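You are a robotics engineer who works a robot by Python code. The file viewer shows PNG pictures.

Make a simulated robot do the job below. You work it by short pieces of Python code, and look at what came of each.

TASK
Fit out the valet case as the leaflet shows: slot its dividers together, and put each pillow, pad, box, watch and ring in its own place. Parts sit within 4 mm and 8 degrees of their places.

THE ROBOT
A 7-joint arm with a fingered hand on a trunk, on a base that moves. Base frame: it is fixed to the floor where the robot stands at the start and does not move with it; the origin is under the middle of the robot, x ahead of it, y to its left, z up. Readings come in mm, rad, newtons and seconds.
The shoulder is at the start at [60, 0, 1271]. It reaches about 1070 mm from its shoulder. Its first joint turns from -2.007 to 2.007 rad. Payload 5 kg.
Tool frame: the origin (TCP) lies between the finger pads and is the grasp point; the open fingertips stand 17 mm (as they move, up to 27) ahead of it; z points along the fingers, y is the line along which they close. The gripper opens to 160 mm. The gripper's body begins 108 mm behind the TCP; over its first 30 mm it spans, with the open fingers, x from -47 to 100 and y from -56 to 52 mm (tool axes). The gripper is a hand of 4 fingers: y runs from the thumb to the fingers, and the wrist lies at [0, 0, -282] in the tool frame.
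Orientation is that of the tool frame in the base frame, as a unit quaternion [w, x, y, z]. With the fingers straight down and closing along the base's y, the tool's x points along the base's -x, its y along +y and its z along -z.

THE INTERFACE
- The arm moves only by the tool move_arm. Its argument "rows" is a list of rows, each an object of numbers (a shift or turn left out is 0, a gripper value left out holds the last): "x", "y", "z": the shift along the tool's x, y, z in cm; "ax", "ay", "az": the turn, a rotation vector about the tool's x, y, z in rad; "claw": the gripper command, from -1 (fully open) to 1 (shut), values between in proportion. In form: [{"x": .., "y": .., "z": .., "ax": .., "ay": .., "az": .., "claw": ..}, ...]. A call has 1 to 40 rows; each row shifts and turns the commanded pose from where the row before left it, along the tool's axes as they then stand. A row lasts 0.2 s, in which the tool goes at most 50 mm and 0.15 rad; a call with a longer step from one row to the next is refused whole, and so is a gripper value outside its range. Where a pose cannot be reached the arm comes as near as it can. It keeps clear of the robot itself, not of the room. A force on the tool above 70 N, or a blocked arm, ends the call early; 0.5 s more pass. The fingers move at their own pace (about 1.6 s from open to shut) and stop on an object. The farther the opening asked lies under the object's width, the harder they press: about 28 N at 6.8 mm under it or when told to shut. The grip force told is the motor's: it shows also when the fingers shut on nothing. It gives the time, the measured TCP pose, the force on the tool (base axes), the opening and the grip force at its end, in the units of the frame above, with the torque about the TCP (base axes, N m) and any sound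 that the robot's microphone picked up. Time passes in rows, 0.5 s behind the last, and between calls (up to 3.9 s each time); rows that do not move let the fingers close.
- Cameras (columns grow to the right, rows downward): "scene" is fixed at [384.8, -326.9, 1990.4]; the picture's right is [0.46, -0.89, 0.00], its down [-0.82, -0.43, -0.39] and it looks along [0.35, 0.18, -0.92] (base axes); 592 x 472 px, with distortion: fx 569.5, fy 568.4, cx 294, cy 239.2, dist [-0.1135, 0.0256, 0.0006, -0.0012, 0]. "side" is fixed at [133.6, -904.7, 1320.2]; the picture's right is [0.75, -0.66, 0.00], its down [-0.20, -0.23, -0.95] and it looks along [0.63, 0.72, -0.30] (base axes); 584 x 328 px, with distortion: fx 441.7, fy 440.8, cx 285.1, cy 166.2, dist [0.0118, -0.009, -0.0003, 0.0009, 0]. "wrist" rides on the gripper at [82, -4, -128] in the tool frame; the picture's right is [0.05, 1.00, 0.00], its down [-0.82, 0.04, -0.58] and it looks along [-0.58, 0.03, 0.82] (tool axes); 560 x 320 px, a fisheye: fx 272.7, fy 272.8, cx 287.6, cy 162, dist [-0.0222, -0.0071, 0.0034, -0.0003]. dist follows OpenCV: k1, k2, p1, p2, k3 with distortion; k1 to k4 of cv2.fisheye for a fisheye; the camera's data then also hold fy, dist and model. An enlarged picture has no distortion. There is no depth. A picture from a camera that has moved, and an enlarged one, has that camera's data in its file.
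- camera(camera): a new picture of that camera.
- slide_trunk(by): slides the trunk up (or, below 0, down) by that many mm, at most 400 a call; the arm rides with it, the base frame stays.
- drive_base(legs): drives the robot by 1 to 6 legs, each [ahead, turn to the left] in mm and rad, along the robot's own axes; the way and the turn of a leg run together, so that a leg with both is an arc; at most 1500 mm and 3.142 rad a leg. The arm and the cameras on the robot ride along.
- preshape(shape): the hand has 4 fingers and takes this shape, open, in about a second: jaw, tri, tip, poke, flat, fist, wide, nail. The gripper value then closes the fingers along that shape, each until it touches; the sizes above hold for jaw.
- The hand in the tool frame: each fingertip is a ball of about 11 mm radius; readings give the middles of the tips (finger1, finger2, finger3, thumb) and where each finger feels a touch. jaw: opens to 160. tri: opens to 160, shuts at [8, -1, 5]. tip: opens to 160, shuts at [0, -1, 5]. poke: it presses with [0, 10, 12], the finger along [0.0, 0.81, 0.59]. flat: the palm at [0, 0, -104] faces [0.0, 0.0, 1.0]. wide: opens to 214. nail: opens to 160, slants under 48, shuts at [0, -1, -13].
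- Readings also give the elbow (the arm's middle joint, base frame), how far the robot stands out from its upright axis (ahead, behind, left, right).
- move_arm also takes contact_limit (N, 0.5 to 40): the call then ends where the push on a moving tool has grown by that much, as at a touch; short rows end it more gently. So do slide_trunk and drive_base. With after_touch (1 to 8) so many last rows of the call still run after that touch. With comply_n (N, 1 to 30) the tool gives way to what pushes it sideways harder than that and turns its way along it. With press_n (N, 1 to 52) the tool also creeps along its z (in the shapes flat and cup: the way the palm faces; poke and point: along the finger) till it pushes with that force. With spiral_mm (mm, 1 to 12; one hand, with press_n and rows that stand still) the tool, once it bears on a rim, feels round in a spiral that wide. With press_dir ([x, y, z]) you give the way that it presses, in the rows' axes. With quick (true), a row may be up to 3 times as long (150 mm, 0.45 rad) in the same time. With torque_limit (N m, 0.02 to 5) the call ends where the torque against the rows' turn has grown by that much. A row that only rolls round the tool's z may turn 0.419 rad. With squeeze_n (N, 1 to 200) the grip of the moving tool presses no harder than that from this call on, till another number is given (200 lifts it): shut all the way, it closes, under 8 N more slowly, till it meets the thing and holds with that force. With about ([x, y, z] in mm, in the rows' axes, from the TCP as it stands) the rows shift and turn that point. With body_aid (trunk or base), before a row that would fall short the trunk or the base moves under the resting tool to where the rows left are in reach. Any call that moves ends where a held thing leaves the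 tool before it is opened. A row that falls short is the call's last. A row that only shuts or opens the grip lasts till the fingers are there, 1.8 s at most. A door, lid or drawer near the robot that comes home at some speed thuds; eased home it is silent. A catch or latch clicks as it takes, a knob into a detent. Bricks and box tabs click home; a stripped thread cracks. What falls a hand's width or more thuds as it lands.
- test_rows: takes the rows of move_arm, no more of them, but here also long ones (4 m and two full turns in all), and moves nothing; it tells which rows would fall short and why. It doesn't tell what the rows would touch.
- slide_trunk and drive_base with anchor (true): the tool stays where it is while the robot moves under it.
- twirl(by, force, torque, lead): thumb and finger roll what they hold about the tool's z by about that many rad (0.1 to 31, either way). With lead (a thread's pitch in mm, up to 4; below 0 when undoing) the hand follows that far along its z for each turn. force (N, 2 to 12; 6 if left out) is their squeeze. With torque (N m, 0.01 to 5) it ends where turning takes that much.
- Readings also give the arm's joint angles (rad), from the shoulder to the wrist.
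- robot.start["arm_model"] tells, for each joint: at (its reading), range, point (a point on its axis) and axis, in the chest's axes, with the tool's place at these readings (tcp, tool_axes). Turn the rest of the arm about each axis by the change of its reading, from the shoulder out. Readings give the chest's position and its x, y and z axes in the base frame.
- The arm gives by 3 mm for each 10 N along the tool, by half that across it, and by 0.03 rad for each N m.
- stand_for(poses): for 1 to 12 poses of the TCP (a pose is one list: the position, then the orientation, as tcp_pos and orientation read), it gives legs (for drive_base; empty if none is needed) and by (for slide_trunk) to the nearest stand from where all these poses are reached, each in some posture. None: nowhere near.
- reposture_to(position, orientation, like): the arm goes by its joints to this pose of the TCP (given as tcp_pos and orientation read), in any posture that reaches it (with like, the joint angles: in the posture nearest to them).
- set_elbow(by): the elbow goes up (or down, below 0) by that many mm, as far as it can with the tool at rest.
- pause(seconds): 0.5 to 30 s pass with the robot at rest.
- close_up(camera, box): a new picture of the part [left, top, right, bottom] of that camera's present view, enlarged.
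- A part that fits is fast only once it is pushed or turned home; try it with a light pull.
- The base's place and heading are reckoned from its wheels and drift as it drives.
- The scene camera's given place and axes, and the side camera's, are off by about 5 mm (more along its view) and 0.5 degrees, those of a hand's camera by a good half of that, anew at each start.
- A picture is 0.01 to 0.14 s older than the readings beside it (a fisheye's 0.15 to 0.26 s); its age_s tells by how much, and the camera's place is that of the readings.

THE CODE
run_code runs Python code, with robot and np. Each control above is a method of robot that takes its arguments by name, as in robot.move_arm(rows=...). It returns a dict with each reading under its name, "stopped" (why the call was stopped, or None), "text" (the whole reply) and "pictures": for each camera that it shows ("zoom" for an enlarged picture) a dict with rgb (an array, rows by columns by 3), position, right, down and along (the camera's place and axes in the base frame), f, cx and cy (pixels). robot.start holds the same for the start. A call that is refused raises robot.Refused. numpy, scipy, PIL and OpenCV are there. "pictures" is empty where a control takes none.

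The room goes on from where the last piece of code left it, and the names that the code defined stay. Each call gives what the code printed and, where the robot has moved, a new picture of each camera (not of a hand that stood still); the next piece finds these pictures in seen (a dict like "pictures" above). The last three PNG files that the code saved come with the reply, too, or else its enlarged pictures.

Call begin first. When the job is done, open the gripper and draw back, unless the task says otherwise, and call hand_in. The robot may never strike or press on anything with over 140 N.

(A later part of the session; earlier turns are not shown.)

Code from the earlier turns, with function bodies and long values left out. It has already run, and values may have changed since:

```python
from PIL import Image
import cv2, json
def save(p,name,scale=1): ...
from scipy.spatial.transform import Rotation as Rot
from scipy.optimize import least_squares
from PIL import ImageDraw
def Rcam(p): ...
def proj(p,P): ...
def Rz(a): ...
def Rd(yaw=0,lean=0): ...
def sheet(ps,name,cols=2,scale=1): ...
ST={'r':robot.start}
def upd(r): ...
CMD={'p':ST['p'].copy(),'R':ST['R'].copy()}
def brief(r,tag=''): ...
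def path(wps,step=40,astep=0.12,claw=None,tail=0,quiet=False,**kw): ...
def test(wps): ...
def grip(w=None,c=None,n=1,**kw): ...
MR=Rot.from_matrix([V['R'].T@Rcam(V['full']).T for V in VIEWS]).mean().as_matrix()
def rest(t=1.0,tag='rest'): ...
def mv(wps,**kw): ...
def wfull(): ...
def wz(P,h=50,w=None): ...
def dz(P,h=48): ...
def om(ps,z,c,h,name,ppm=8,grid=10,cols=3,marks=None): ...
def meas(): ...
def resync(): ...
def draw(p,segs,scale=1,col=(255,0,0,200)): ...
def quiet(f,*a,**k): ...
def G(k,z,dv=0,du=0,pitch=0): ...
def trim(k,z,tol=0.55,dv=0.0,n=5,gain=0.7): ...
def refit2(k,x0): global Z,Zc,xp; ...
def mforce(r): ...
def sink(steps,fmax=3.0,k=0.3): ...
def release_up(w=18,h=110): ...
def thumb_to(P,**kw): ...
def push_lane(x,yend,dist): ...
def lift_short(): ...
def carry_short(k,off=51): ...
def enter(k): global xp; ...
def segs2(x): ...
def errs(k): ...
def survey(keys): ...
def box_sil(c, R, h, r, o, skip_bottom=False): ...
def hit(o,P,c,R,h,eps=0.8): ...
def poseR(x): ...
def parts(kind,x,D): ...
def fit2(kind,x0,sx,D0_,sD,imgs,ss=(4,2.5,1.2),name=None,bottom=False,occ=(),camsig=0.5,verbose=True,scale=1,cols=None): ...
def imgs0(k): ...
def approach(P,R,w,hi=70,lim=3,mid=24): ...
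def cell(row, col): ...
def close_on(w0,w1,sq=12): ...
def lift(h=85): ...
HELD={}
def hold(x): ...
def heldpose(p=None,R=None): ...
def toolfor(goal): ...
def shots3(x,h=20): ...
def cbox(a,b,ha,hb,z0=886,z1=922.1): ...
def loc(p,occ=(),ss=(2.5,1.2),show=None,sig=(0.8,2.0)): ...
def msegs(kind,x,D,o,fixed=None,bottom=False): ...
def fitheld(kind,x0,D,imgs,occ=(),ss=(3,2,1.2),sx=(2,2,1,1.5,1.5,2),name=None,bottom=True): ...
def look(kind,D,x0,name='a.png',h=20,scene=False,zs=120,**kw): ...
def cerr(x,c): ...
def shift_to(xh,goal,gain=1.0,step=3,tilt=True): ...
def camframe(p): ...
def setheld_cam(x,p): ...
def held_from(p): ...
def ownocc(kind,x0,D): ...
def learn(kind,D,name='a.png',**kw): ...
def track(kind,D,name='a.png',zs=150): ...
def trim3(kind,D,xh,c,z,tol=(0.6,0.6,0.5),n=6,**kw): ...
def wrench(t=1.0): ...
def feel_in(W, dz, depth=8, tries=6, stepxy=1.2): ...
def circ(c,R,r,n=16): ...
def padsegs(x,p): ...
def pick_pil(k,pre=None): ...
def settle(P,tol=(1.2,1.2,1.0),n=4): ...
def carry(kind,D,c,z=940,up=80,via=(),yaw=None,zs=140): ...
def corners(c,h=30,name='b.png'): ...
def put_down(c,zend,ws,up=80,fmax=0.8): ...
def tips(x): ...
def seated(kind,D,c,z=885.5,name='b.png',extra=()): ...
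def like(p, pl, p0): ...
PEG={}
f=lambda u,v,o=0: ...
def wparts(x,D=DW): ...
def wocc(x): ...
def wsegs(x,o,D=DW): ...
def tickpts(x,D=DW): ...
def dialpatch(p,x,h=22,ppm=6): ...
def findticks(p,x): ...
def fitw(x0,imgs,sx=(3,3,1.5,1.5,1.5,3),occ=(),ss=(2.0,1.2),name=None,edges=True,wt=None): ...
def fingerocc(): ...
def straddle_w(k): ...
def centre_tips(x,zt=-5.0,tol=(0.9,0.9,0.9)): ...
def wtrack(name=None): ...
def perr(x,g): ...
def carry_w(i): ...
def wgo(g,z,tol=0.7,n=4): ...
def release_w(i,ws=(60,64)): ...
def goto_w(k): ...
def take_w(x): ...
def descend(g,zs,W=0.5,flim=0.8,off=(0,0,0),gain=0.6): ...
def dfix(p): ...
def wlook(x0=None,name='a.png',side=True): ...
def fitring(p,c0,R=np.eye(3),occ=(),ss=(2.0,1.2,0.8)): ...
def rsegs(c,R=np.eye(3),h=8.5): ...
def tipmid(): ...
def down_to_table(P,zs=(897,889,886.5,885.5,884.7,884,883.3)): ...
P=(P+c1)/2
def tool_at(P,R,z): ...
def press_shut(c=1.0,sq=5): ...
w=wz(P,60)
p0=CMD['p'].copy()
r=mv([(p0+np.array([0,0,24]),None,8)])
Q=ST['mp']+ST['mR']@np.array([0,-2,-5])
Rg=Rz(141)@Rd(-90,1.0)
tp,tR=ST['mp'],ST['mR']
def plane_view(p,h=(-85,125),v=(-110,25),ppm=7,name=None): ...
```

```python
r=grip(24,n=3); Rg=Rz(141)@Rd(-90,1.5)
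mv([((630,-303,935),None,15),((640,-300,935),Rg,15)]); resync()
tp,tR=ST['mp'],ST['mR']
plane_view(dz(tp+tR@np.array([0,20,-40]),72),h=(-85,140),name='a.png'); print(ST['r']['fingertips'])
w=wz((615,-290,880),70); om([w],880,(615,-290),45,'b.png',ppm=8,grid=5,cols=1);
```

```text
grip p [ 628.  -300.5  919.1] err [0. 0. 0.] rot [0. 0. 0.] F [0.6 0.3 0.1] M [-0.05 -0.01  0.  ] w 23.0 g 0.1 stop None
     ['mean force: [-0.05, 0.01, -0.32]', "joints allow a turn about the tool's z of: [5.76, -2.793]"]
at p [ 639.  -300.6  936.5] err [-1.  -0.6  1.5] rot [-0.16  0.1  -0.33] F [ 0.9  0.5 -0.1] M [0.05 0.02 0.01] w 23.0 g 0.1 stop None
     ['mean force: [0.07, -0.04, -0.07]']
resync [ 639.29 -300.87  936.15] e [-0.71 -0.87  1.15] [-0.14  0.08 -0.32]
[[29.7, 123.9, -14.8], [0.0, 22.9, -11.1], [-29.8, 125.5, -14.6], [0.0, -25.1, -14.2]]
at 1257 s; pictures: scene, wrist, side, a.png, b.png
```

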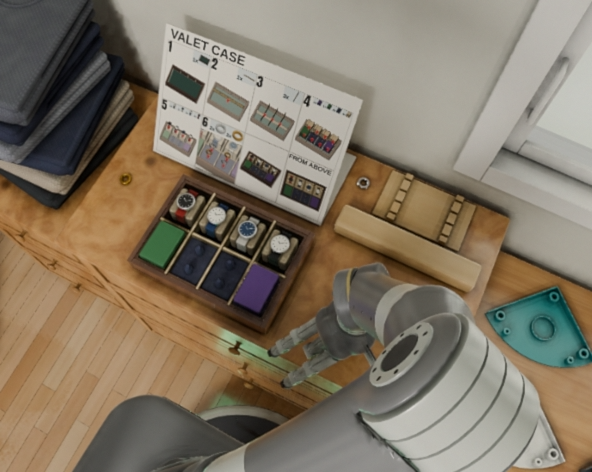

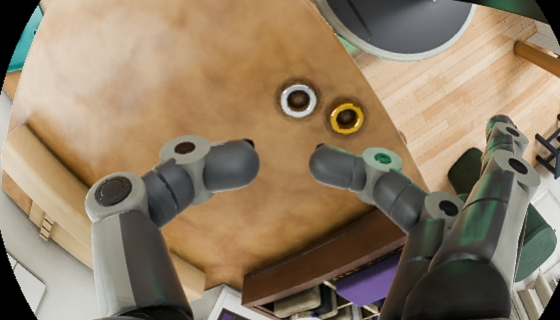

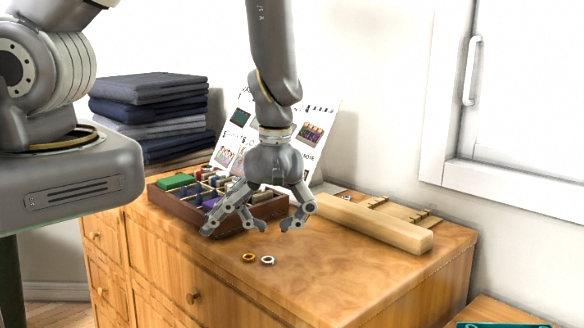

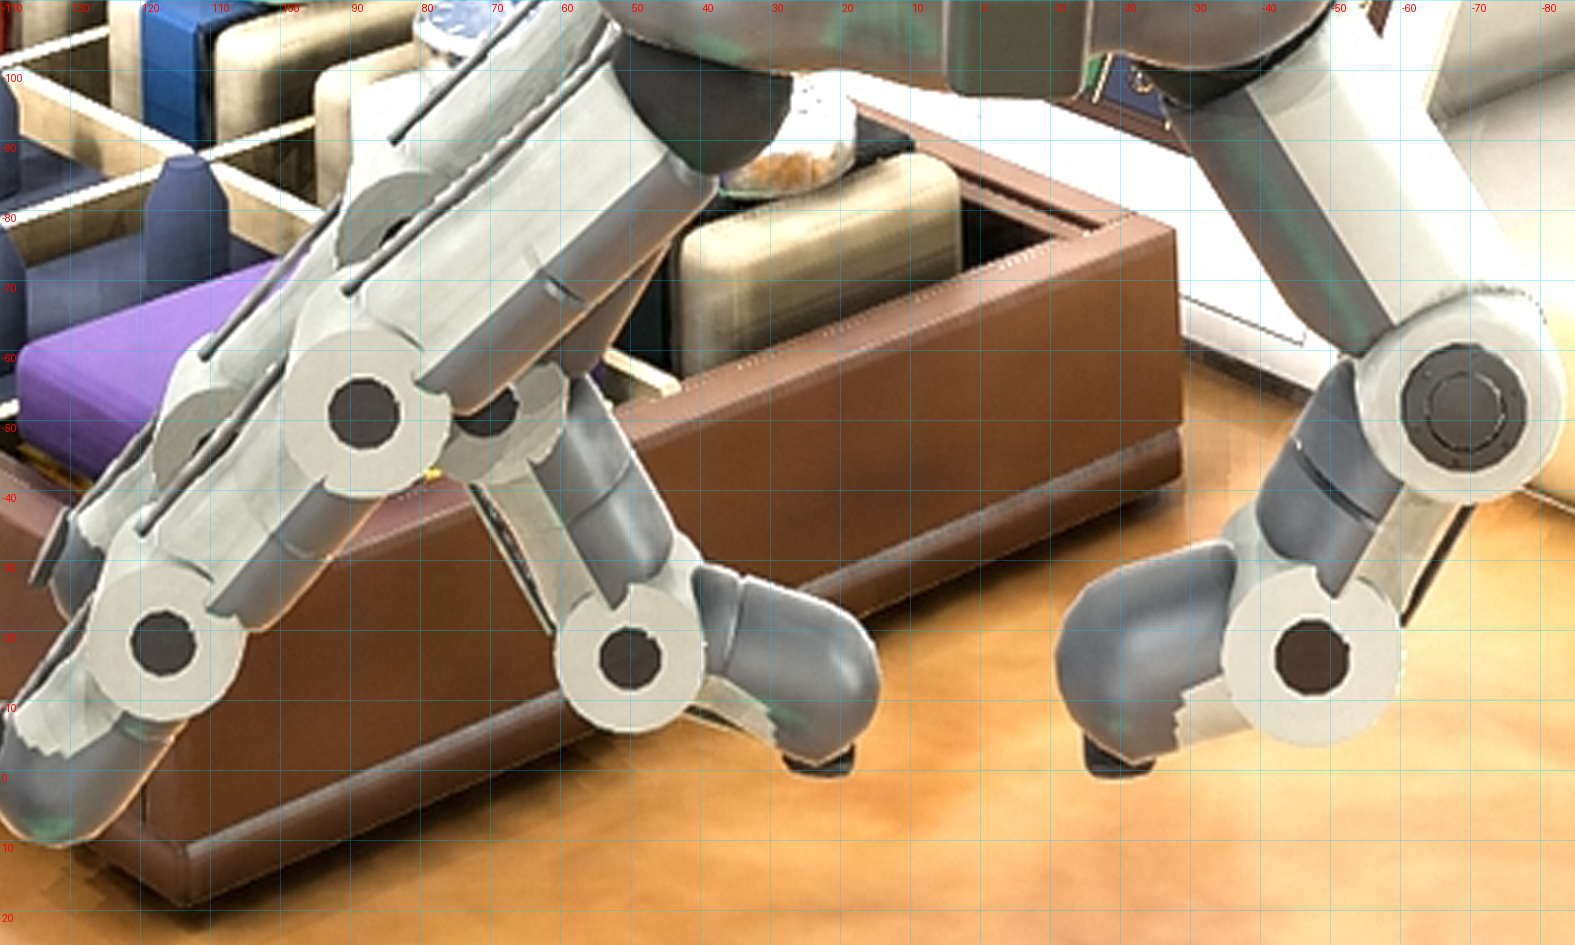

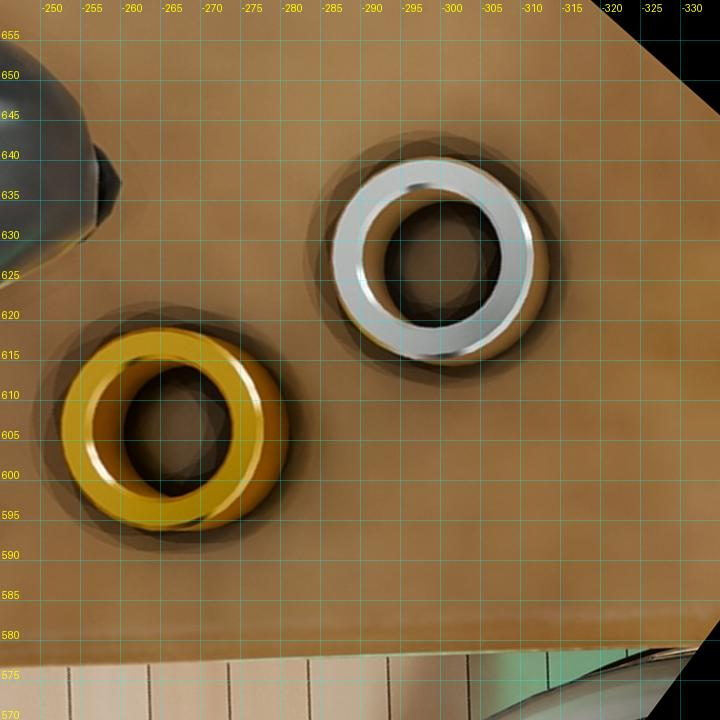

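```python
P=np.array([627.8,-299.0,880.2]); Rg=Rz(212)@Rd(-90,0); TM=np.array([0,-1.4,-12.9])
grip(36,n=2)
mv([(tool_at(P,Rg,935),Rg)]); resync()
mv([(tool_at(P,Rg,903),Rg,10)]); resync()
w=wz(P,50); c1=fitring(w,P); P=(P+c1)/2
HELD['t']=TM.copy(); HELD['R']=ST['mR'].T
ok=descend(P,(895,889,886.5,885),W=0,flim=0.6); print(ok,ST['mp'],ST['r'].get('touch'))
r=upd(robot.move_arm(rows=[{'x':0}]*14,press_n=5)); brief(r,'press'); print(r['fingertips']); meas()
w=wz(P,60); c1=fitring(w,P); print(ST['mR'].T@(c1-ST['mp'])); sheet([draw(w,rsegs(c1,h=7.6)),dz(P,30)],'a.png',2,1.4)
```

```text
grip p [ 639.  -300.6  936.5] err [-0.29  0.27  0.35] rot [-0.01  0.02 -0.  ] F [ 1.3 -0.3  0.3] M [ 0.   -0.04  0.05] w 34.2 g 0.0 stop None
     ['mean force: [0.2, 0.03, -0.13]', "joints allow a turn about the tool's z of: [6.283, -1.222]"]
at p [ 626.2 -299.1  922.6] err [-0.41  0.64  0.5 ] rot [ 0.4  -0.22  0.26] F [-0.1 -0.1  0.7] M [ 0.02 -0.01  0.05] w 34.2 g 0.0 stop None
     ['mean force: [0.16, 0.07, -0.3]']
resync [ 626.39 -299.55  921.65] e [-0.22  0.19 -0.45] [ 0.25 -0.29  0.26]
at p [ 627.9 -299.4  890.1] err [1.29 0.34 0.  ] rot [-0.31 -0.09 -0.15] F [ 0.   0.8 -0.5] M [-0.01 -0.01  0.03] w 34.2 g 0.0 stop None
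     ['mean force: [-0.3, 0.24, 0.11]']
resync [ 627.87 -299.52  890.19] e [1.26 0.22 0.09] [-0.34 -0.08 -0.23]
ring [ 628.34 -299.02  880.2 ] n 52 inl 0.94
z 894.6 e [ 0.4 -0.4] F [ 0.  -0.3 -0.1]
z 890.1 e [0.2 0.2] F [ 0.1 -0.   0. ]
z 886.3 e [-0.3 -0. ] F [ 0.1 -0.3  0.2]
z 883.9 e [ 1.3 -2.1] F [0.4 0.2 0. ]
True [ 628.24 -301.97  870.96] None
press p [ 627.1 -300.6  869.3] err [-0.05 -1.06 -2.23] rot [-0.07  0.05  0.08] F [ 0.2 -0.9  4.3] M [-0.05  0.02  0.02] w 35.7 g 0.0 stop None
     ['mean force: [0.13, 0.0, 4.4]', 'touch: [-, [-2.5, 22.3, -0.9], -, [0.2, -30.1, -1.6]]', "joints allow a turn about the tool's z of: [5.76, -0.349]"]
[[29.7, 123.9, -14.8], [0.2, 27.9, -11.6], [-29.8, 125.5, -14.6], [0.5, -29.2, -13.9]]
ring [ 628.08 -298.84  880.2 ] n 51 inl 0.92
[ -1.15  -2.13 -10.91]
at 1274 s; pictures: scene, wrist, side, a.png
```

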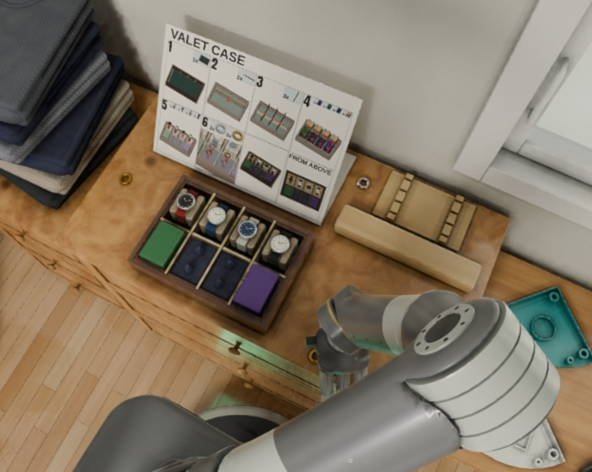

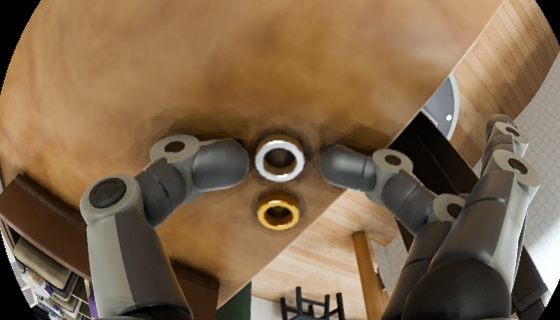

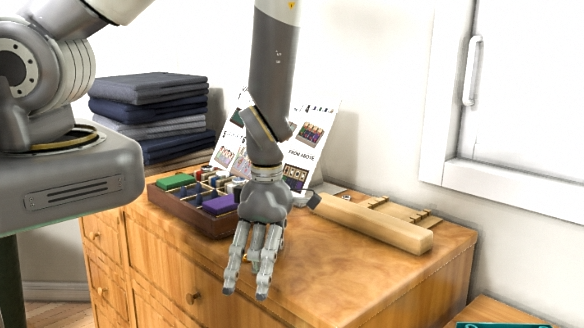

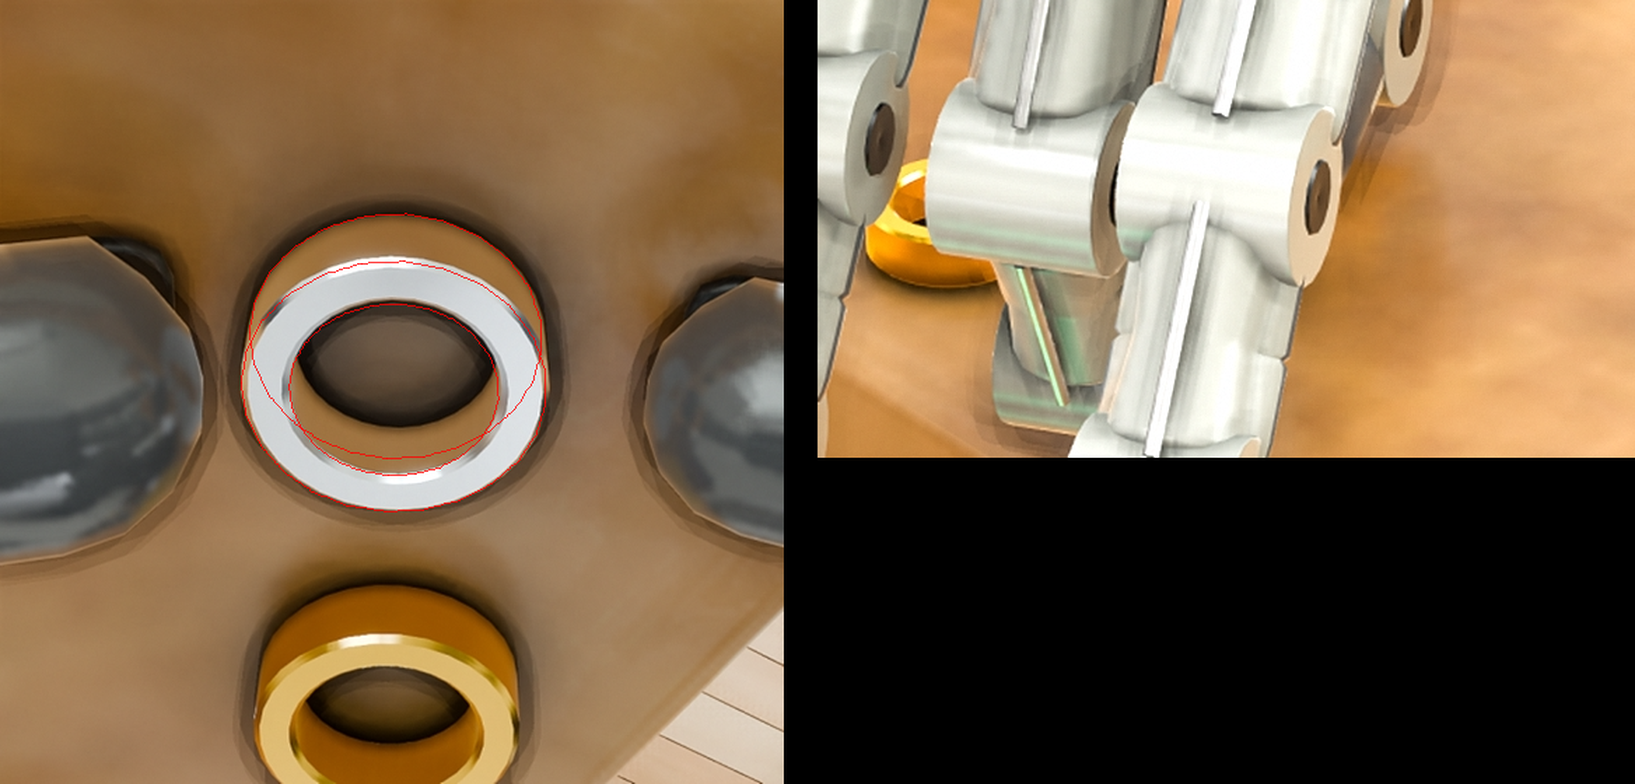

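```python
def rep(r,tag=''): print(tag,'p',r['tcp_pos'],'F',r.get('mean force'),'w',r['width'],'g',r['grasp_force'],'\n   tips',r['fingertips'],'\n   touch',r.get('touch'),r['stopped'])
r=upd(robot.move_arm(rows=[{'claw':1.0}]+[{'x':0}]*5,press_n=4,squeeze_n=2.5)); rep(r,'shut')
r=upd(robot.pause(seconds=1)); rep(r,'wait'); meas()
w=wz(P,60); c1=fitring(w,P); print(ST['mR'].T@(c1-ST['mp'])); sheet([draw(w,rsegs(c1,h=7.6)),wfull()],'a.png',2,1.4)
```

```text
shut p [626.0, -300.3, 868.9] F [0.54, -0.05, 3.24] w 20.5 g 2.1 
   tips [[29.8, 115.8, -7.8], [-0.1, 18.8, -12.6], [-30.1, 114.3, -5.7], [-0.5, -25.4, -14.6]] 
   touch [None, [-0.5, 13.1, -5.0], None, [0.6, -19.7, -5.8]] None
wait p [626.0, -300.3, 869.0] F [-0.27, -0.26, 3.77] w 20.5 g 2.7 
   tips [[30.0, 114.3, -6.6], [-0.1, 18.8, -12.6], [-30.3, 112.8, -5.6], [-0.5, -25.4, -14.6]] 
   touch [None, [-0.5, 13.4, -6.5], None, [0.1, -18.3, -6.1]] None
ring [ 627.54 -299.07  880.2 ] n 47 inl 0.89
[ -0.83  -2.07 -11.31]
at 1277 s; pictures: scene, wrist, side, a.png
```

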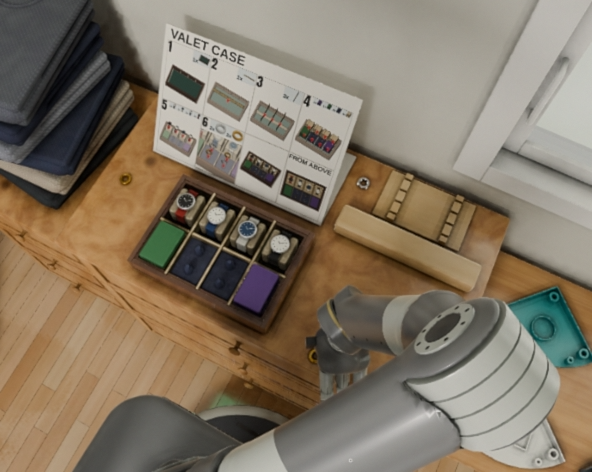

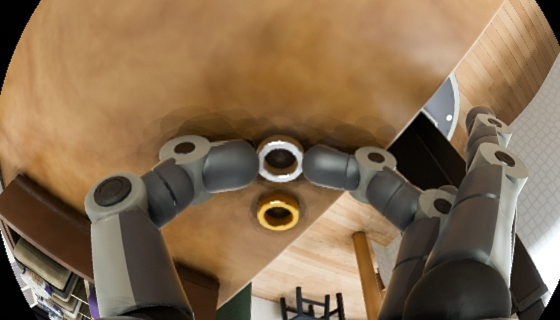

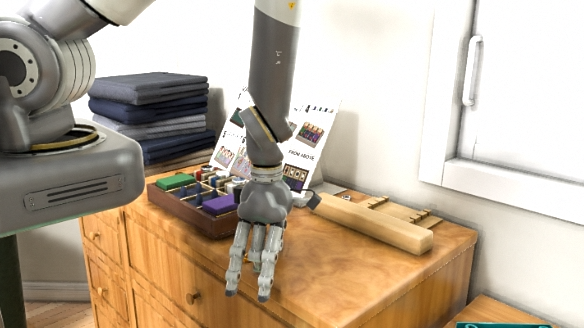

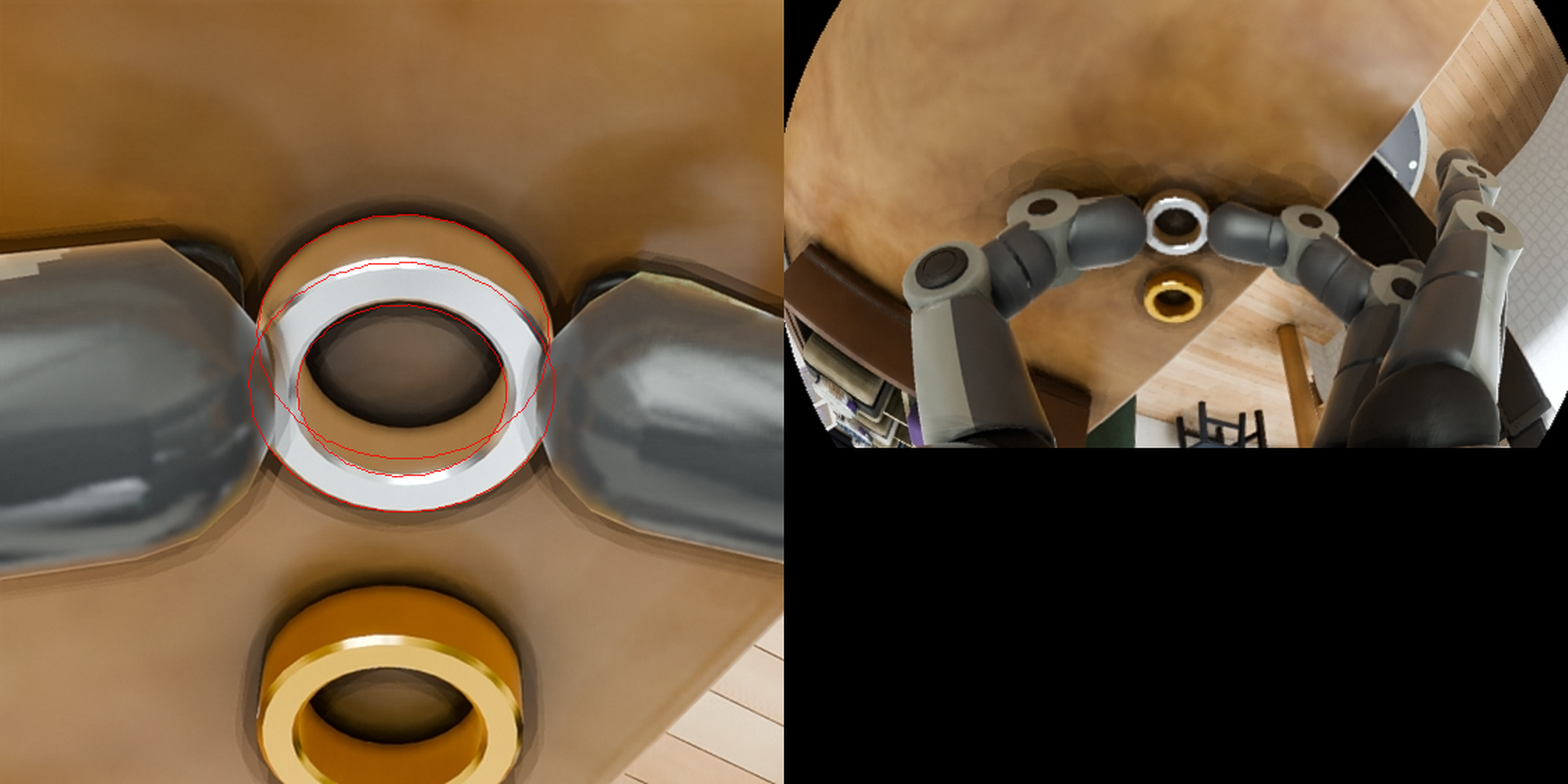

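```python
resync(); p0=CMD['p'].copy()
r=path([(p0+np.array([0,0,7]),None,3.5)],quiet=True,tail=3); rep(r,'up')
def ringrel():
    meas(); Q=ST['mp']+ST['mR']@np.array([-0.8,-2.1,-11.3]); w=wz(Q,60); c=quiet(fitring,w,Q,ST['mR']@np.diag([1,-1,-1])); Rt=Rcam(w).T@MR.T
    o,Rc=camframe(w); return w,c,Rc.T@(c-o)
for i in range(4):
    r=upd(robot.pause(seconds=2)); w,c1,rel=ringrel(); print(r['clock'],r['tcp_pos'],r['width'],r['grasp_force'],r['fingertips'][1],r['fingertips'][3],r.get('touch'),rel)
sheet([draw(w,rsegs(c1,h=7.6)),wfull()],'a.png',2,1.4)
```

```text
resync [ 626.22 -300.94  868.9 ] e [-0.93 -1.4  -2.63] [-0.01  0.04 -0.01]
up p [628.0, -300.2, 873.3] F [0.04, -0.19, 1.04] w 18.1 g 2.7 
   tips [[30.0, 114.3, -6.6], [-0.5, 17.3, -11.9], [-30.3, 112.8, -5.6], [0.5, -24.2, -13.7]] 
   touch [None, [1.7, 8.3, -9.2], None, [-1.2, -15.6, -4.8]] None
1279.9 [628.0, -300.3, 873.3] 17.9 2.0 [-0.1, 17.6, -11.6] [0.5, -24.2, -13.7] [None, [0.6, 8.8, -8.0], None, [-2.9, -15.2, -2.8]] [ -5.31  -0.64 140.14]
1281.9 [628.0, -300.3, 873.3] 17.9 2.6 [-0.1, 17.6, -11.6] [0.5, -24.2, -13.7] [None, [1.5, 9.4, -7.9], None, [-3.1, -14.6, -2.0]] [ -5.3   -0.66 140.07]
1283.9 [628.0, -300.3, 873.3] 17.9 2.0 [-0.1, 17.6, -11.6] [0.5, -24.2, -13.7] [None, [0.9, 9.1, -8.9], None, [-2.6, -14.4, -2.7]] [ -5.32  -0.66 140.07]
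1285.9 [628.0, -300.3, 873.3] 17.9 3.0 [-0.1, 17.6, -11.6] [0.5, -24.2, -13.7] [None, [0.9, 9.7, -7.5], None, [-3.8, -14.7, -2.8]] [ -5.22  -0.65 140.07]
at 1286 s; pictures: scene, wrist, side, a.png
```

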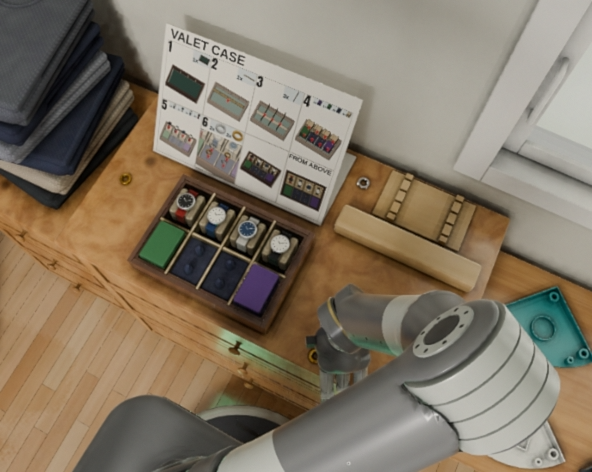

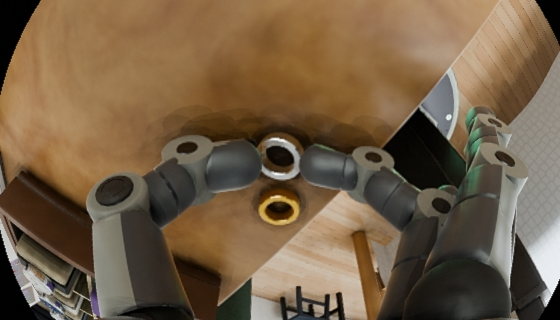

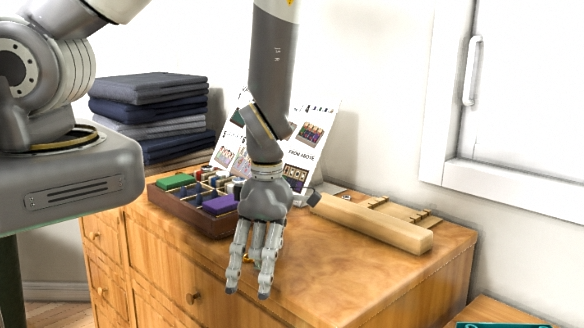

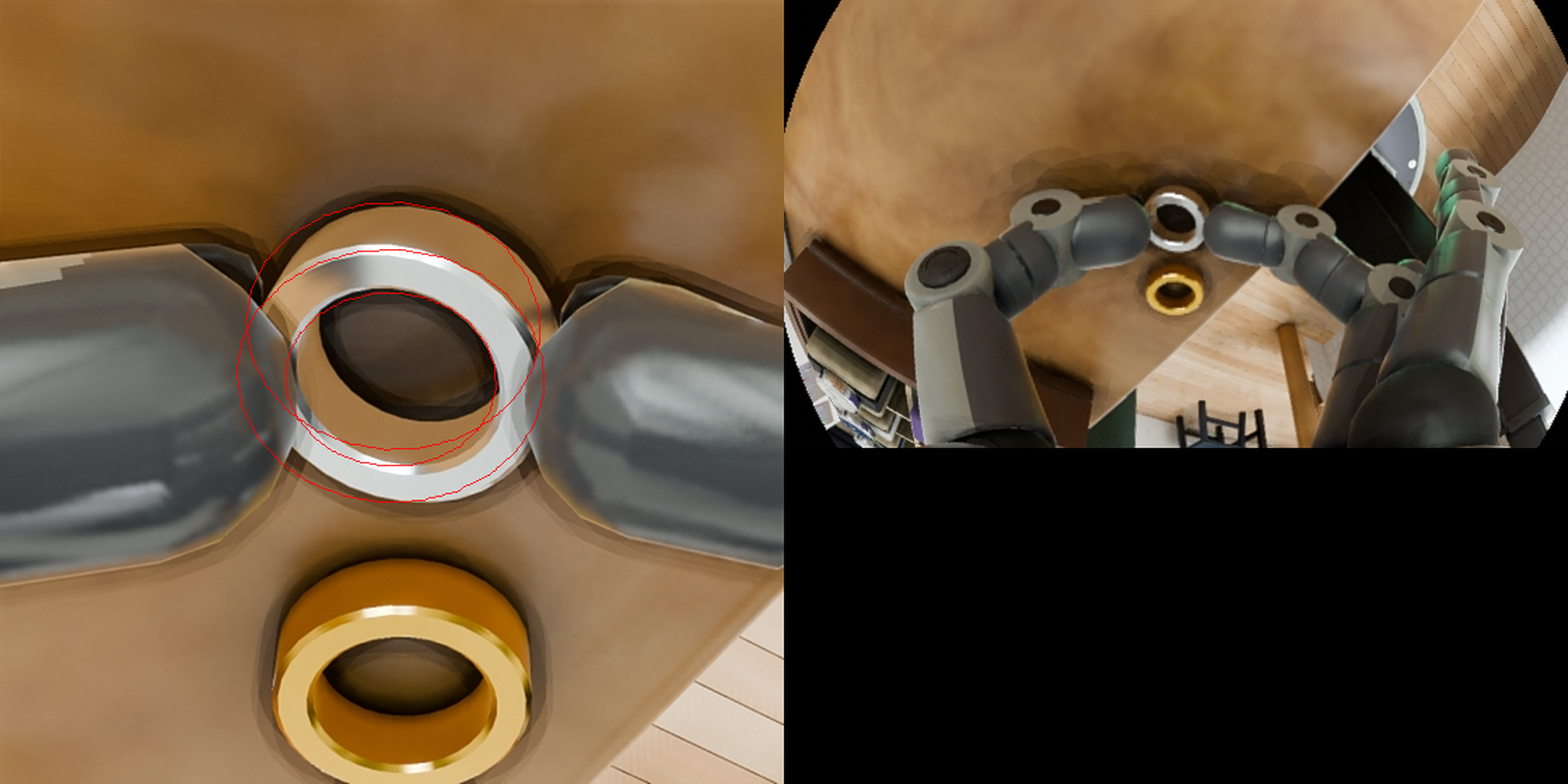

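```python
p0=CMD['p'].copy()
r=path([(p0+np.array([0,0,5]),None,2.5)],quiet=True,tail=3); rep(r,'up')
for i in range(2):
    r=upd(robot.pause(seconds=1.5)); rep(r)
w,c1,rel=ringrel()
sheet([w,wfull()],'a.png',2,1.4)
```

```text
up p [626.4, -301.2, 877.8] F [-0.01, 0.08, 0.17] w 17.9 g 2.6 
   tips [[30.0, 114.3, -6.6], [-0.1, 17.6, -11.6], [-30.3, 112.8, -5.6], [0.5, -24.2, -13.7]] 
   touch [None, [1.6, 8.8, -7.4], None, [-4.0, -14.8, -2.0]] None
 p [626.4, -301.2, 877.7] F [0.19, -0.24, -0.04] w 17.9 g 2.5 
   tips [[30.0, 114.3, -6.6], [-0.1, 17.6, -11.6], [-30.3, 112.8, -5.6], [0.5, -24.2, -13.7]] 
   touch [None, [0.7, 8.9, -7.4], None, [-3.7, -15.3, -1.9]] None
 p [626.4, -301.2, 877.7] F [0.12, 0.22, -0.45] w 17.9 g 2.6 
   tips [[30.0, 114.3, -6.6], [-0.1, 17.6, -11.6], [-30.3, 112.8, -5.6], [0.5, -24.2, -13.7]] 
   touch [None, [1.2, 8.5, -8.7], None, [-3.8, -15.4, -1.7]] None
at 1290 s; pictures: scene, wrist, side, a.png
```

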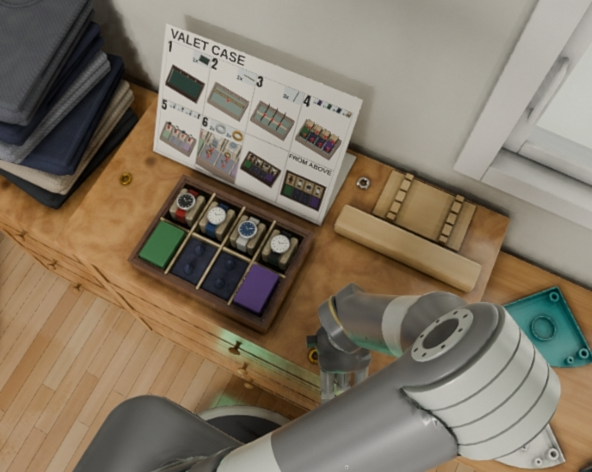

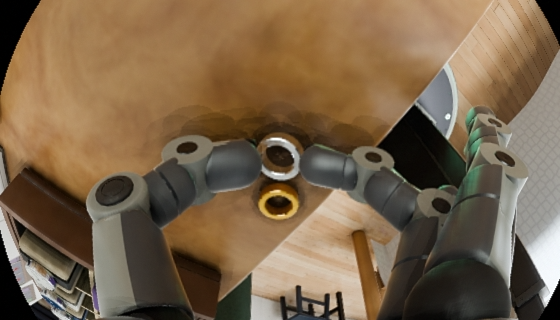

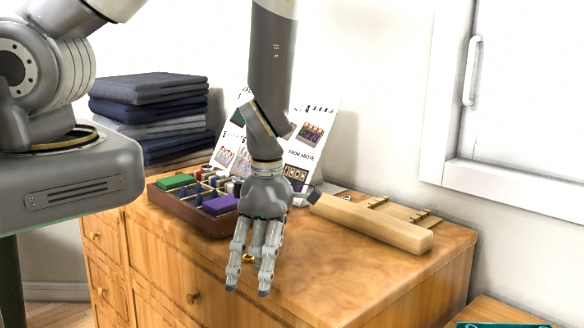

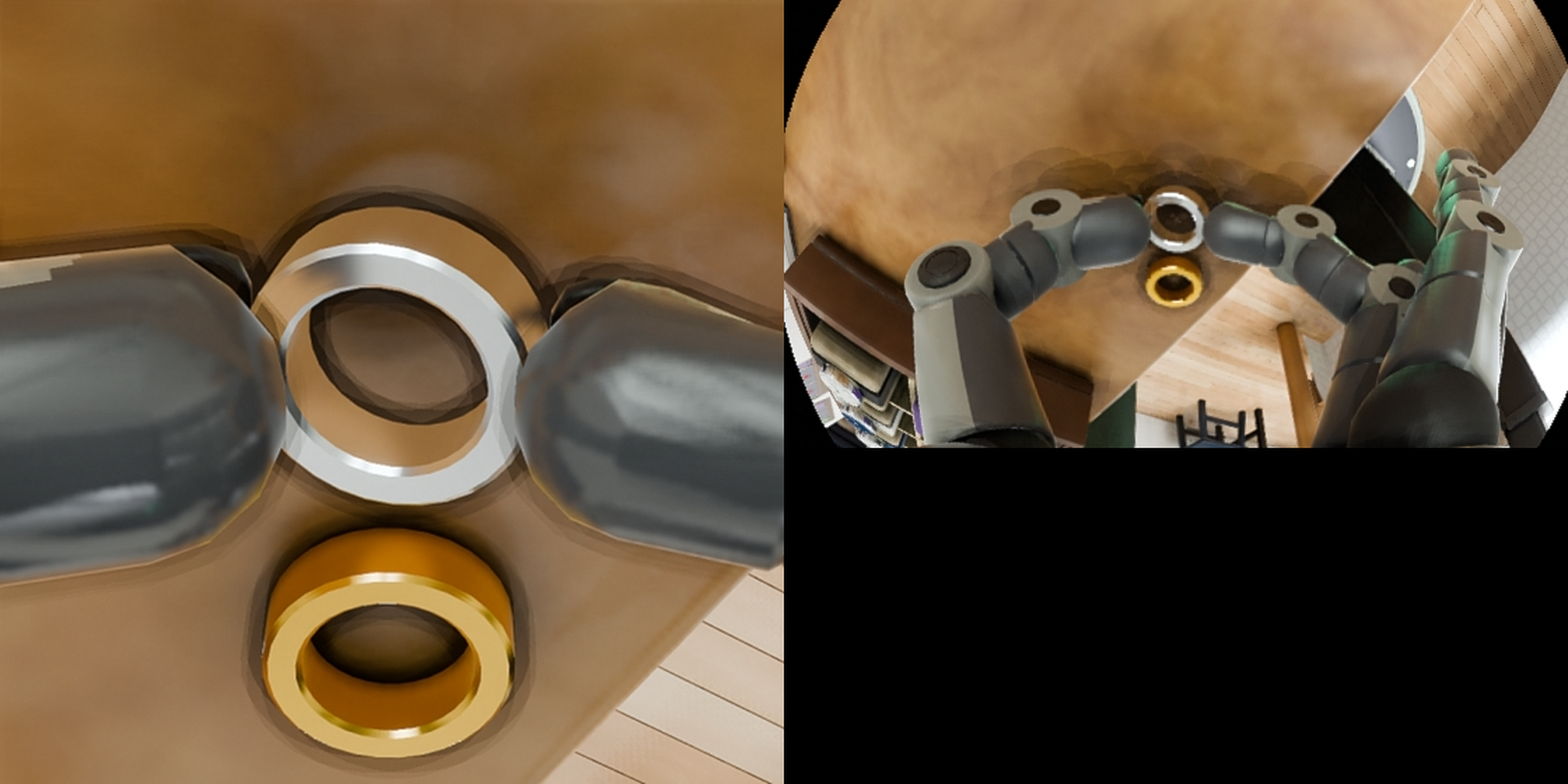

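```python
r=robot.pause(seconds=0.5)
print(r['text'])
import inspect
```

```text
clock: 1290.5
tcp_pos: [626.4, -301.2, 877.7]
orientation: [0.002, 0.874, -0.486, 0.002]
wrist_force: [-0.3, 0.1, 0.1]
mean force: [0.32, 0.09, -0.27]
moment: [0.02, -0.01, -0.03]
width: 17.9
grasp_force: 1.8
shape: nail
fingertips: [[30.0, 114.3, -6.6], [-0.1, 17.6, -11.6], [-30.3, 112.8, -5.6], [0.5, -24.2, -13.7]]
touch: [-, [0.9, 9.0, -8.3], -, [-3.7, -15.3, -2.1]]
joint angles: [0.714, 0.778, 0.569, 2.391, -1.555, 0.459, -2.686]
elbow: [526.1, -425.8, 1523.1]
trunk travel left (down, up): [-879.0, 111.0]
robot x, y, heading: [231.6, -242.8, -0.017]
stands out: [483.0, 302.0, 345.0, 345.0]
chest position: [228.1, -241.6, 1270.2]
chest axes: [[0.9999, -0.0143, -0.0001], [0.0143, 0.9999, 0.0], [0.0001, 0.0, 1.0]]
at 1291 s; pictures: scene, wrist, side
```

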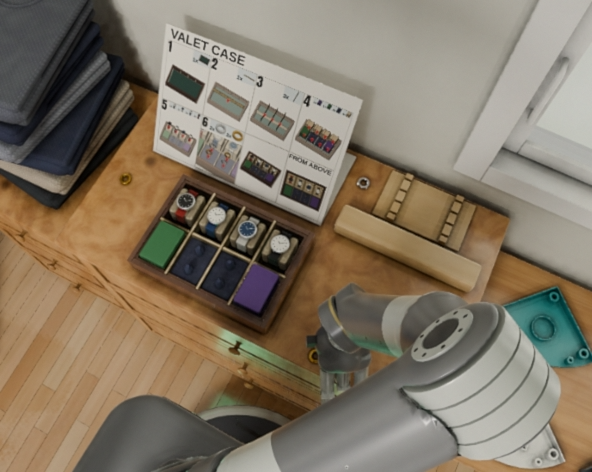

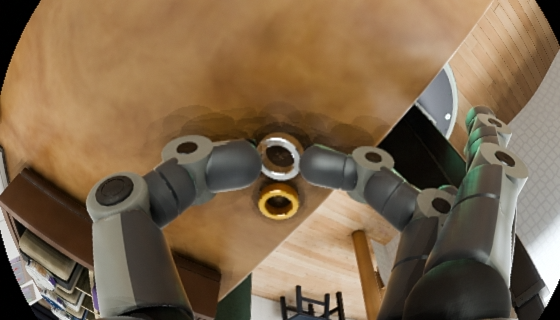

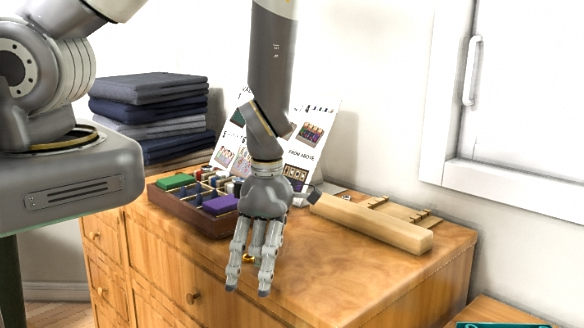

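```python
upd(r); meas()
print(ST['mp'],CMD['p'])
Q=ST['mp']+ST['mR']@np.array([-0.8,-2.1,-8])
w=wz(Q,45)
from PIL import Image
Image.fromarray(w['rgb']).save('a.png')
try:
    d=dz(Q,25)
    Image.fromarray(d['rgb']).save('b.png')
except Exception as e: print(e)
```

```text
[ 626.15 -301.41  878.02] [ 626.22 -300.94  880.9 ]
at 1291 s; pictures: a.png, b.png
```

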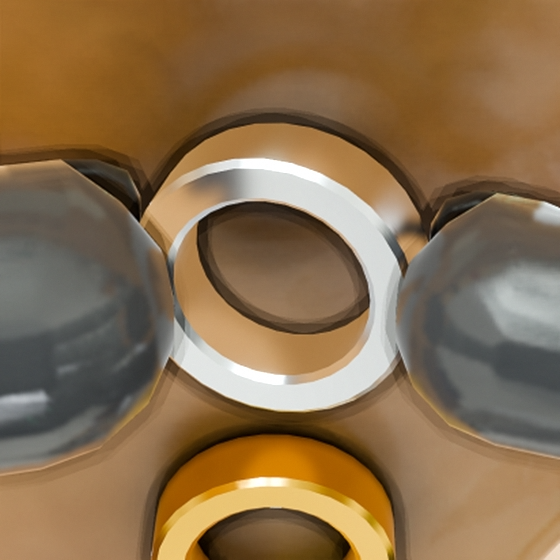

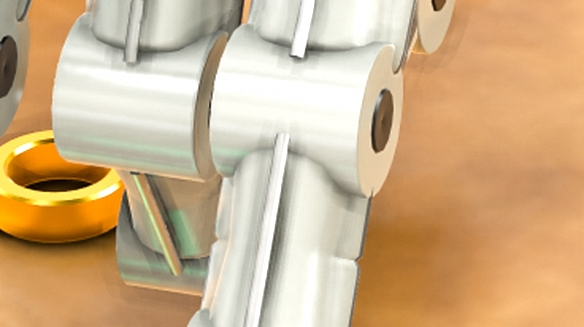

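```python
def ringR(a,b): return Rot.from_rotvec([np.radians(a),np.radians(b),0]).as_matrix()
def fitpts(p,pts,x0,prior=(3,3,2,15,15)):
    # pts: list of (u,v,radius,depth below top)
    x0=np.array(x0,float)
    th=np.linspace(0,2*np.pi,361)
    def rs(x):
        R=ringR(x[3],x[4]); out=[]
        for u,v,r,d in pts:
            P=x[:3]+(R@np.stack([r*np.cos(th),r*np.sin(th),-d+0*th])).T
            uv=proj(p,P); 
            A=uv[:-1];B=uv[1:];q=np.array([u,v]); t=np.clip(((q-A)*(B-A)).sum(1)/((B-A)**2).sum(1),0,1)
            D=A+t[:,None]*(B-A)-q; i=np.argmin((D**2).sum(1)); n=(B-A)[i]; n=np.array([n[1],-n[0]])/np.linalg.norm(n)
            out.append(D[i]@n/2)
        return np.concatenate([out,(x-x0)/np.array(prior)])
    s=least_squares(rs,x0); print('fit',s.x.round(1),'res',s.fun.round(1)); return s.x
pts=[(250,159,12.3,0.4),(190,178,12.3,0.4),(320,168,12.3,0.4),(380,210,12.3,0.4),(290,411,12.3,0.4),(220,396,12.3,0.4),(360,396,12.3,0.4),
     (260,201,8.65,0.4),(200,216,8.65,0.4),(175,270,8.65,0.4),(330,222,8.65,0.4),(369,290,8.65,0.4),(345,355,8.65,0.4),(280,376,8.65,0.4),(210,350,8.65,0.4),
     (310,333,8.65,7.3),(250,317,8.65,7.3),(205,265,8.65,7.3),(360,320,8.65,7.3)]
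x=fitpts(w,pts,[*(ST['mp']+ST['mR']@np.array([-0.8,-2.1,-9])),0,0])
R=ringR(x[3],x[4])
Image.fromarray(draw(w,circ(x[:3],R,12.3,24)+circ(x[:3],R,8.65,24)+circ(x[:3]-R[:,2]*7.3,R,8.65,24)+circ(x[:3]-R[:,2]*7.3,R,12.3,24))).save('a.png')
print('tool',ST['mR'].T@(x[:3]-ST['mp']),ST['mR'].T@R[:,2])
```

```text
fit [ 628.6 -299.9  889.1   -3.7   12.8] res [-0.4 -1.7  1.7  1.5  0.1  1.5  0.3 -1.3  1.3  0.2 -0.  -1.6 -1.   0.1  1.5 -1.2 -1.4 -1.1  0.8  0.4 -0.1  1.  -0.2  0.9]
tool [  0.11  -2.88 -11.07] [ 0.07 -0.22 -0.97]
at 1291 s; pictures: a.png
```

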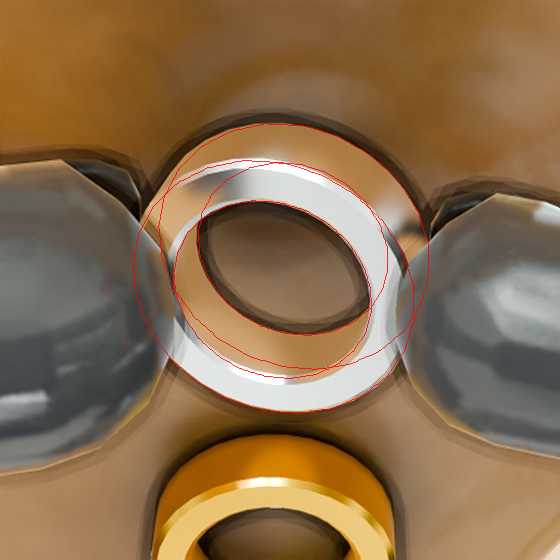

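```python
def ringhold(x):
    HELD['t']=ST['mR'].T@(np.array(x[:3])-ST['mp']); HELD['R']=ST['mR'].T@ringR(x[3],x[4])
ringhold(x)
RF=Rz(210)@Rd(-90,-6)
print(test([((630,-301,888),RF),((634,-301,962),RF),((635,-34,962),RF),((635,-34,922),RF)]))
r=path([((630,-301,888),RF,4)],astep=0.025,tail=3); rep(r)
r=path([((645,-301,888),RF,5),((630,-301,888),RF,8),((630,-316,888),RF,8),((630,-301,888),RF,8),((630,-301,896),RF,8),((630,-301,888),RF,8)],tail=4); rep(r)
w,c,t=ringrel(); save(w,'a.png')
```

```text
every row is in reach
fingertips at the last pose, as now bent (base frame): [[552.0, -117.0, 915.0], [619.0, -44.0, 931.0], [522.0, -65.0, 915.0], [655.0, -23.0, 937.0]]
 p [ 630.2 -299.4  885.4] err [ 0.2  1.6 -2.6] rot [0.22 0.02 0.21] F [0.6 1.4 0. ] M [ 0.02 -0.01  0.  ] w 17.9 g 2.5 stop None
     ['mean force: [-0.1, 0.17, 0.0]', 'touch: [-, [0.8, 9.5, -8.0], -, [-4.4, -14.5, -2.2]]', "joints allow a turn about the tool's z of: [6.283, -1.92]"]
 p [630.2, -299.4, 885.4] F [-0.1, 0.17, 0.0] w 17.9 g 2.5 
   tips [[30.0, 114.3, -6.6], [-0.1, 17.6, -11.6], [-30.3, 112.8, -5.6], [0.5, -24.2, -13.7]] 
   touch [None, [0.8, 9.5, -8.0], None, [-4.4, -14.5, -2.2]] None
 p [ 627.9 -302.   886.2] err [-2.1 -1.  -1.8] rot [0.22 0.02 0.21] F [-0.4 -0.2  0.2] M [ 0.04  0.   -0.01] w 17.9 g 2.8 stop None
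     ['mean force: [0.07, -0.09, -0.16]', 'touch: [-, [1.2, 8.9, -8.1], -, [-3.4, -15.0, -2.1]]', "joints allow a turn about the tool's z of: [6.283, -1.92]"]
 p [627.9, -302.0, 886.2] F [0.07, -0.09, -0.16] w 17.9 g 2.8 
   tips [[30.0, 114.3, -6.6], [-0.1, 17.6, -11.6], [-30.3, 112.8, -5.6], [0.5, -24.2, -13.7]] 
   touch [None, [1.2, 8.9, -8.1], None, [-3.4, -15.0, -2.1]] None
at 1295 s; pictures: scene, wrist, side, a.png
```

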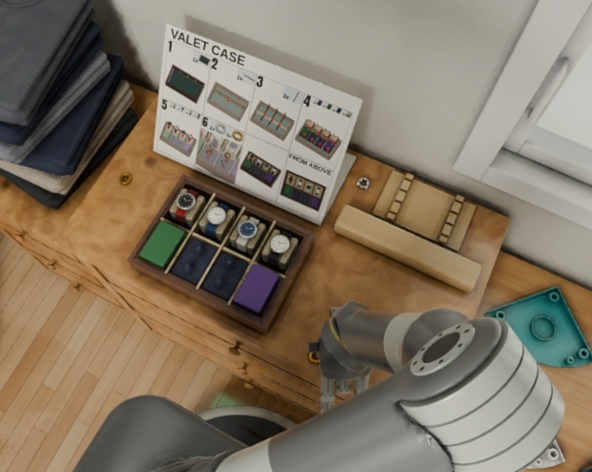

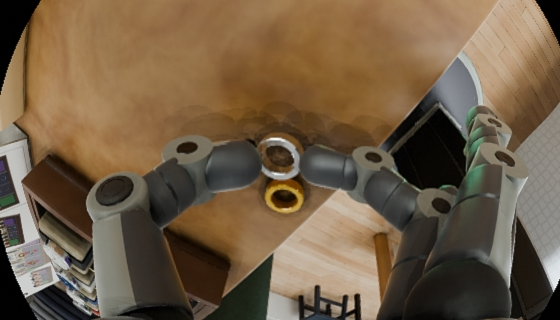

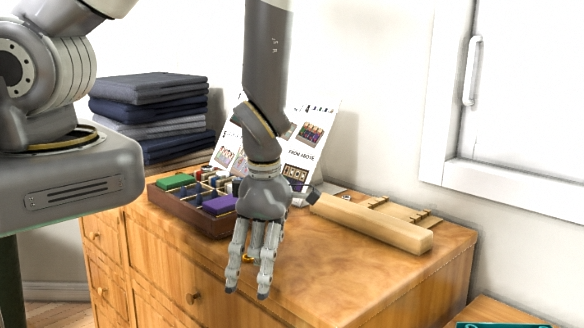

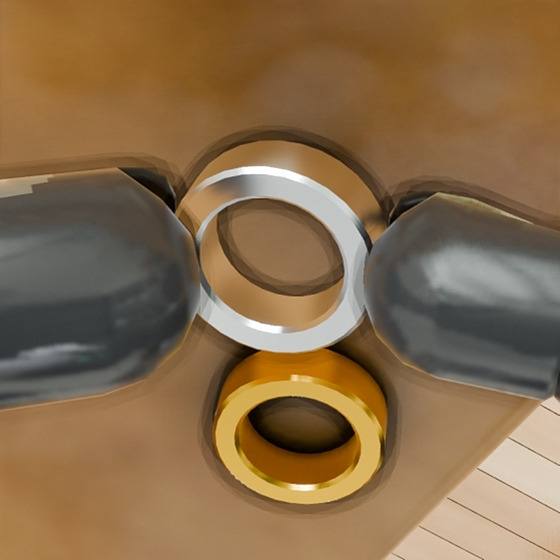

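```python
r=path([((634,-295,902),RF,6),((636,-235,904),RF,8),((636,-230,960),RF,8)],tail=2); rep(r)
if r['width']>17:
    r=path([((634,-36,960),RF,10)],tail=4); rep(r)
    rest(0.6); meas()
    w=wz(np.array([*PEG['2f'][:2],945.]),60)
    xx=heldpose(); print(xx,PEG)
    R=poseR(xx)
    segs=circ(xx[:3],R,12.3,24)+circ(xx[:3],R,8.65,24)+circ([*PEG['2f'][:2],937.6],np.eye(3),3.9,12)+circ([*PEG['2f'][:2],929.5],np.eye(3),8,16)+circ([*PEG['2f'][:2],914.6],np.eye(3),8,16)
    sheet([w,draw(w,segs)],'a.png')
```

```text
p [ 636.4 -230.1  958.2] err [ 0.4 -0.1 -1.8] rot [0.27 0.11 0.47] F [-0.3  0.6 -0.8] M [ 0.01  0.01 -0.02] w 17.9 g 2.1 stop None
     ['mean force: [-0.21, -0.18, 0.05]', 'touch: [-, [1.2, 8.9, -8.5], -, [-4.2, -14.6, -1.7]]', "joints allow a turn about the tool's z of: [6.283, -0.349]"]
 p [636.4, -230.1, 958.2] F [-0.21, -0.18, 0.05] w 17.9 g 2.1 
   tips [[30.0, 114.3, -6.6], [-0.1, 17.6, -11.6], [-30.3, 112.8, -5.6], [0.5, -24.2, -13.7]] 
   touch [None, [1.2, 8.9, -8.5], None, [-4.2, -14.6, -1.7]] None
 p [630.6 -35.  958.9] err [-3.4  1.  -1.1] rot [ 0.32 -0.05  0.31] F [0.4 0.  0.4] M [-0.01 -0.04 -0.02] w 17.9 g 2.3 stop None
     ['mean force: [0.15, -0.01, 0.02]', 'touch: [-, [0.2, 9.1, -8.0], -, [-4.3, -15.1, -2.3]]', "joints allow a turn about the tool's z of: [6.283, -0.698]"]
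 p [630.6, -35.0, 958.9] F [0.15, -0.01, 0.02] w 17.9 g 2.3 
   tips [[30.0, 114.3, -6.6], [-0.4, 16.7, -12.0], [-30.3, 112.8, -5.6], [0.5, -24.2, -13.7]] 
   touch [None, [0.2, 9.1, -8.0], None, [-4.3, -15.1, -2.3]] None
rest p [630.6 -35.  958.9] err [-3.4  1.  -1.1] rot [ 0.32 -0.05  0.31] F [0.6 0.  0.4] M [-0.05 -0.02  0.  ] w 17.9 g 2.3 stop None
     ['mean force: [-0.13, 0.12, 0.01]', 'touch: [-, [-0.5, 9.1, -7.0], -, [-3.5, -15.2, -1.9]]']
[632.49 -35.17 970.04  -0.06   7.75  -1.25] {'1f': array([632.51,  34.64, 937.58]), '1b': array([676.29,  35.67, 937.68]), '2f': array([635.69, -34.1 , 937.55]), '2b': array([679.69, -33.01, 937.53])}
at 1305 s; pictures: scene, wrist, side, a.png
```

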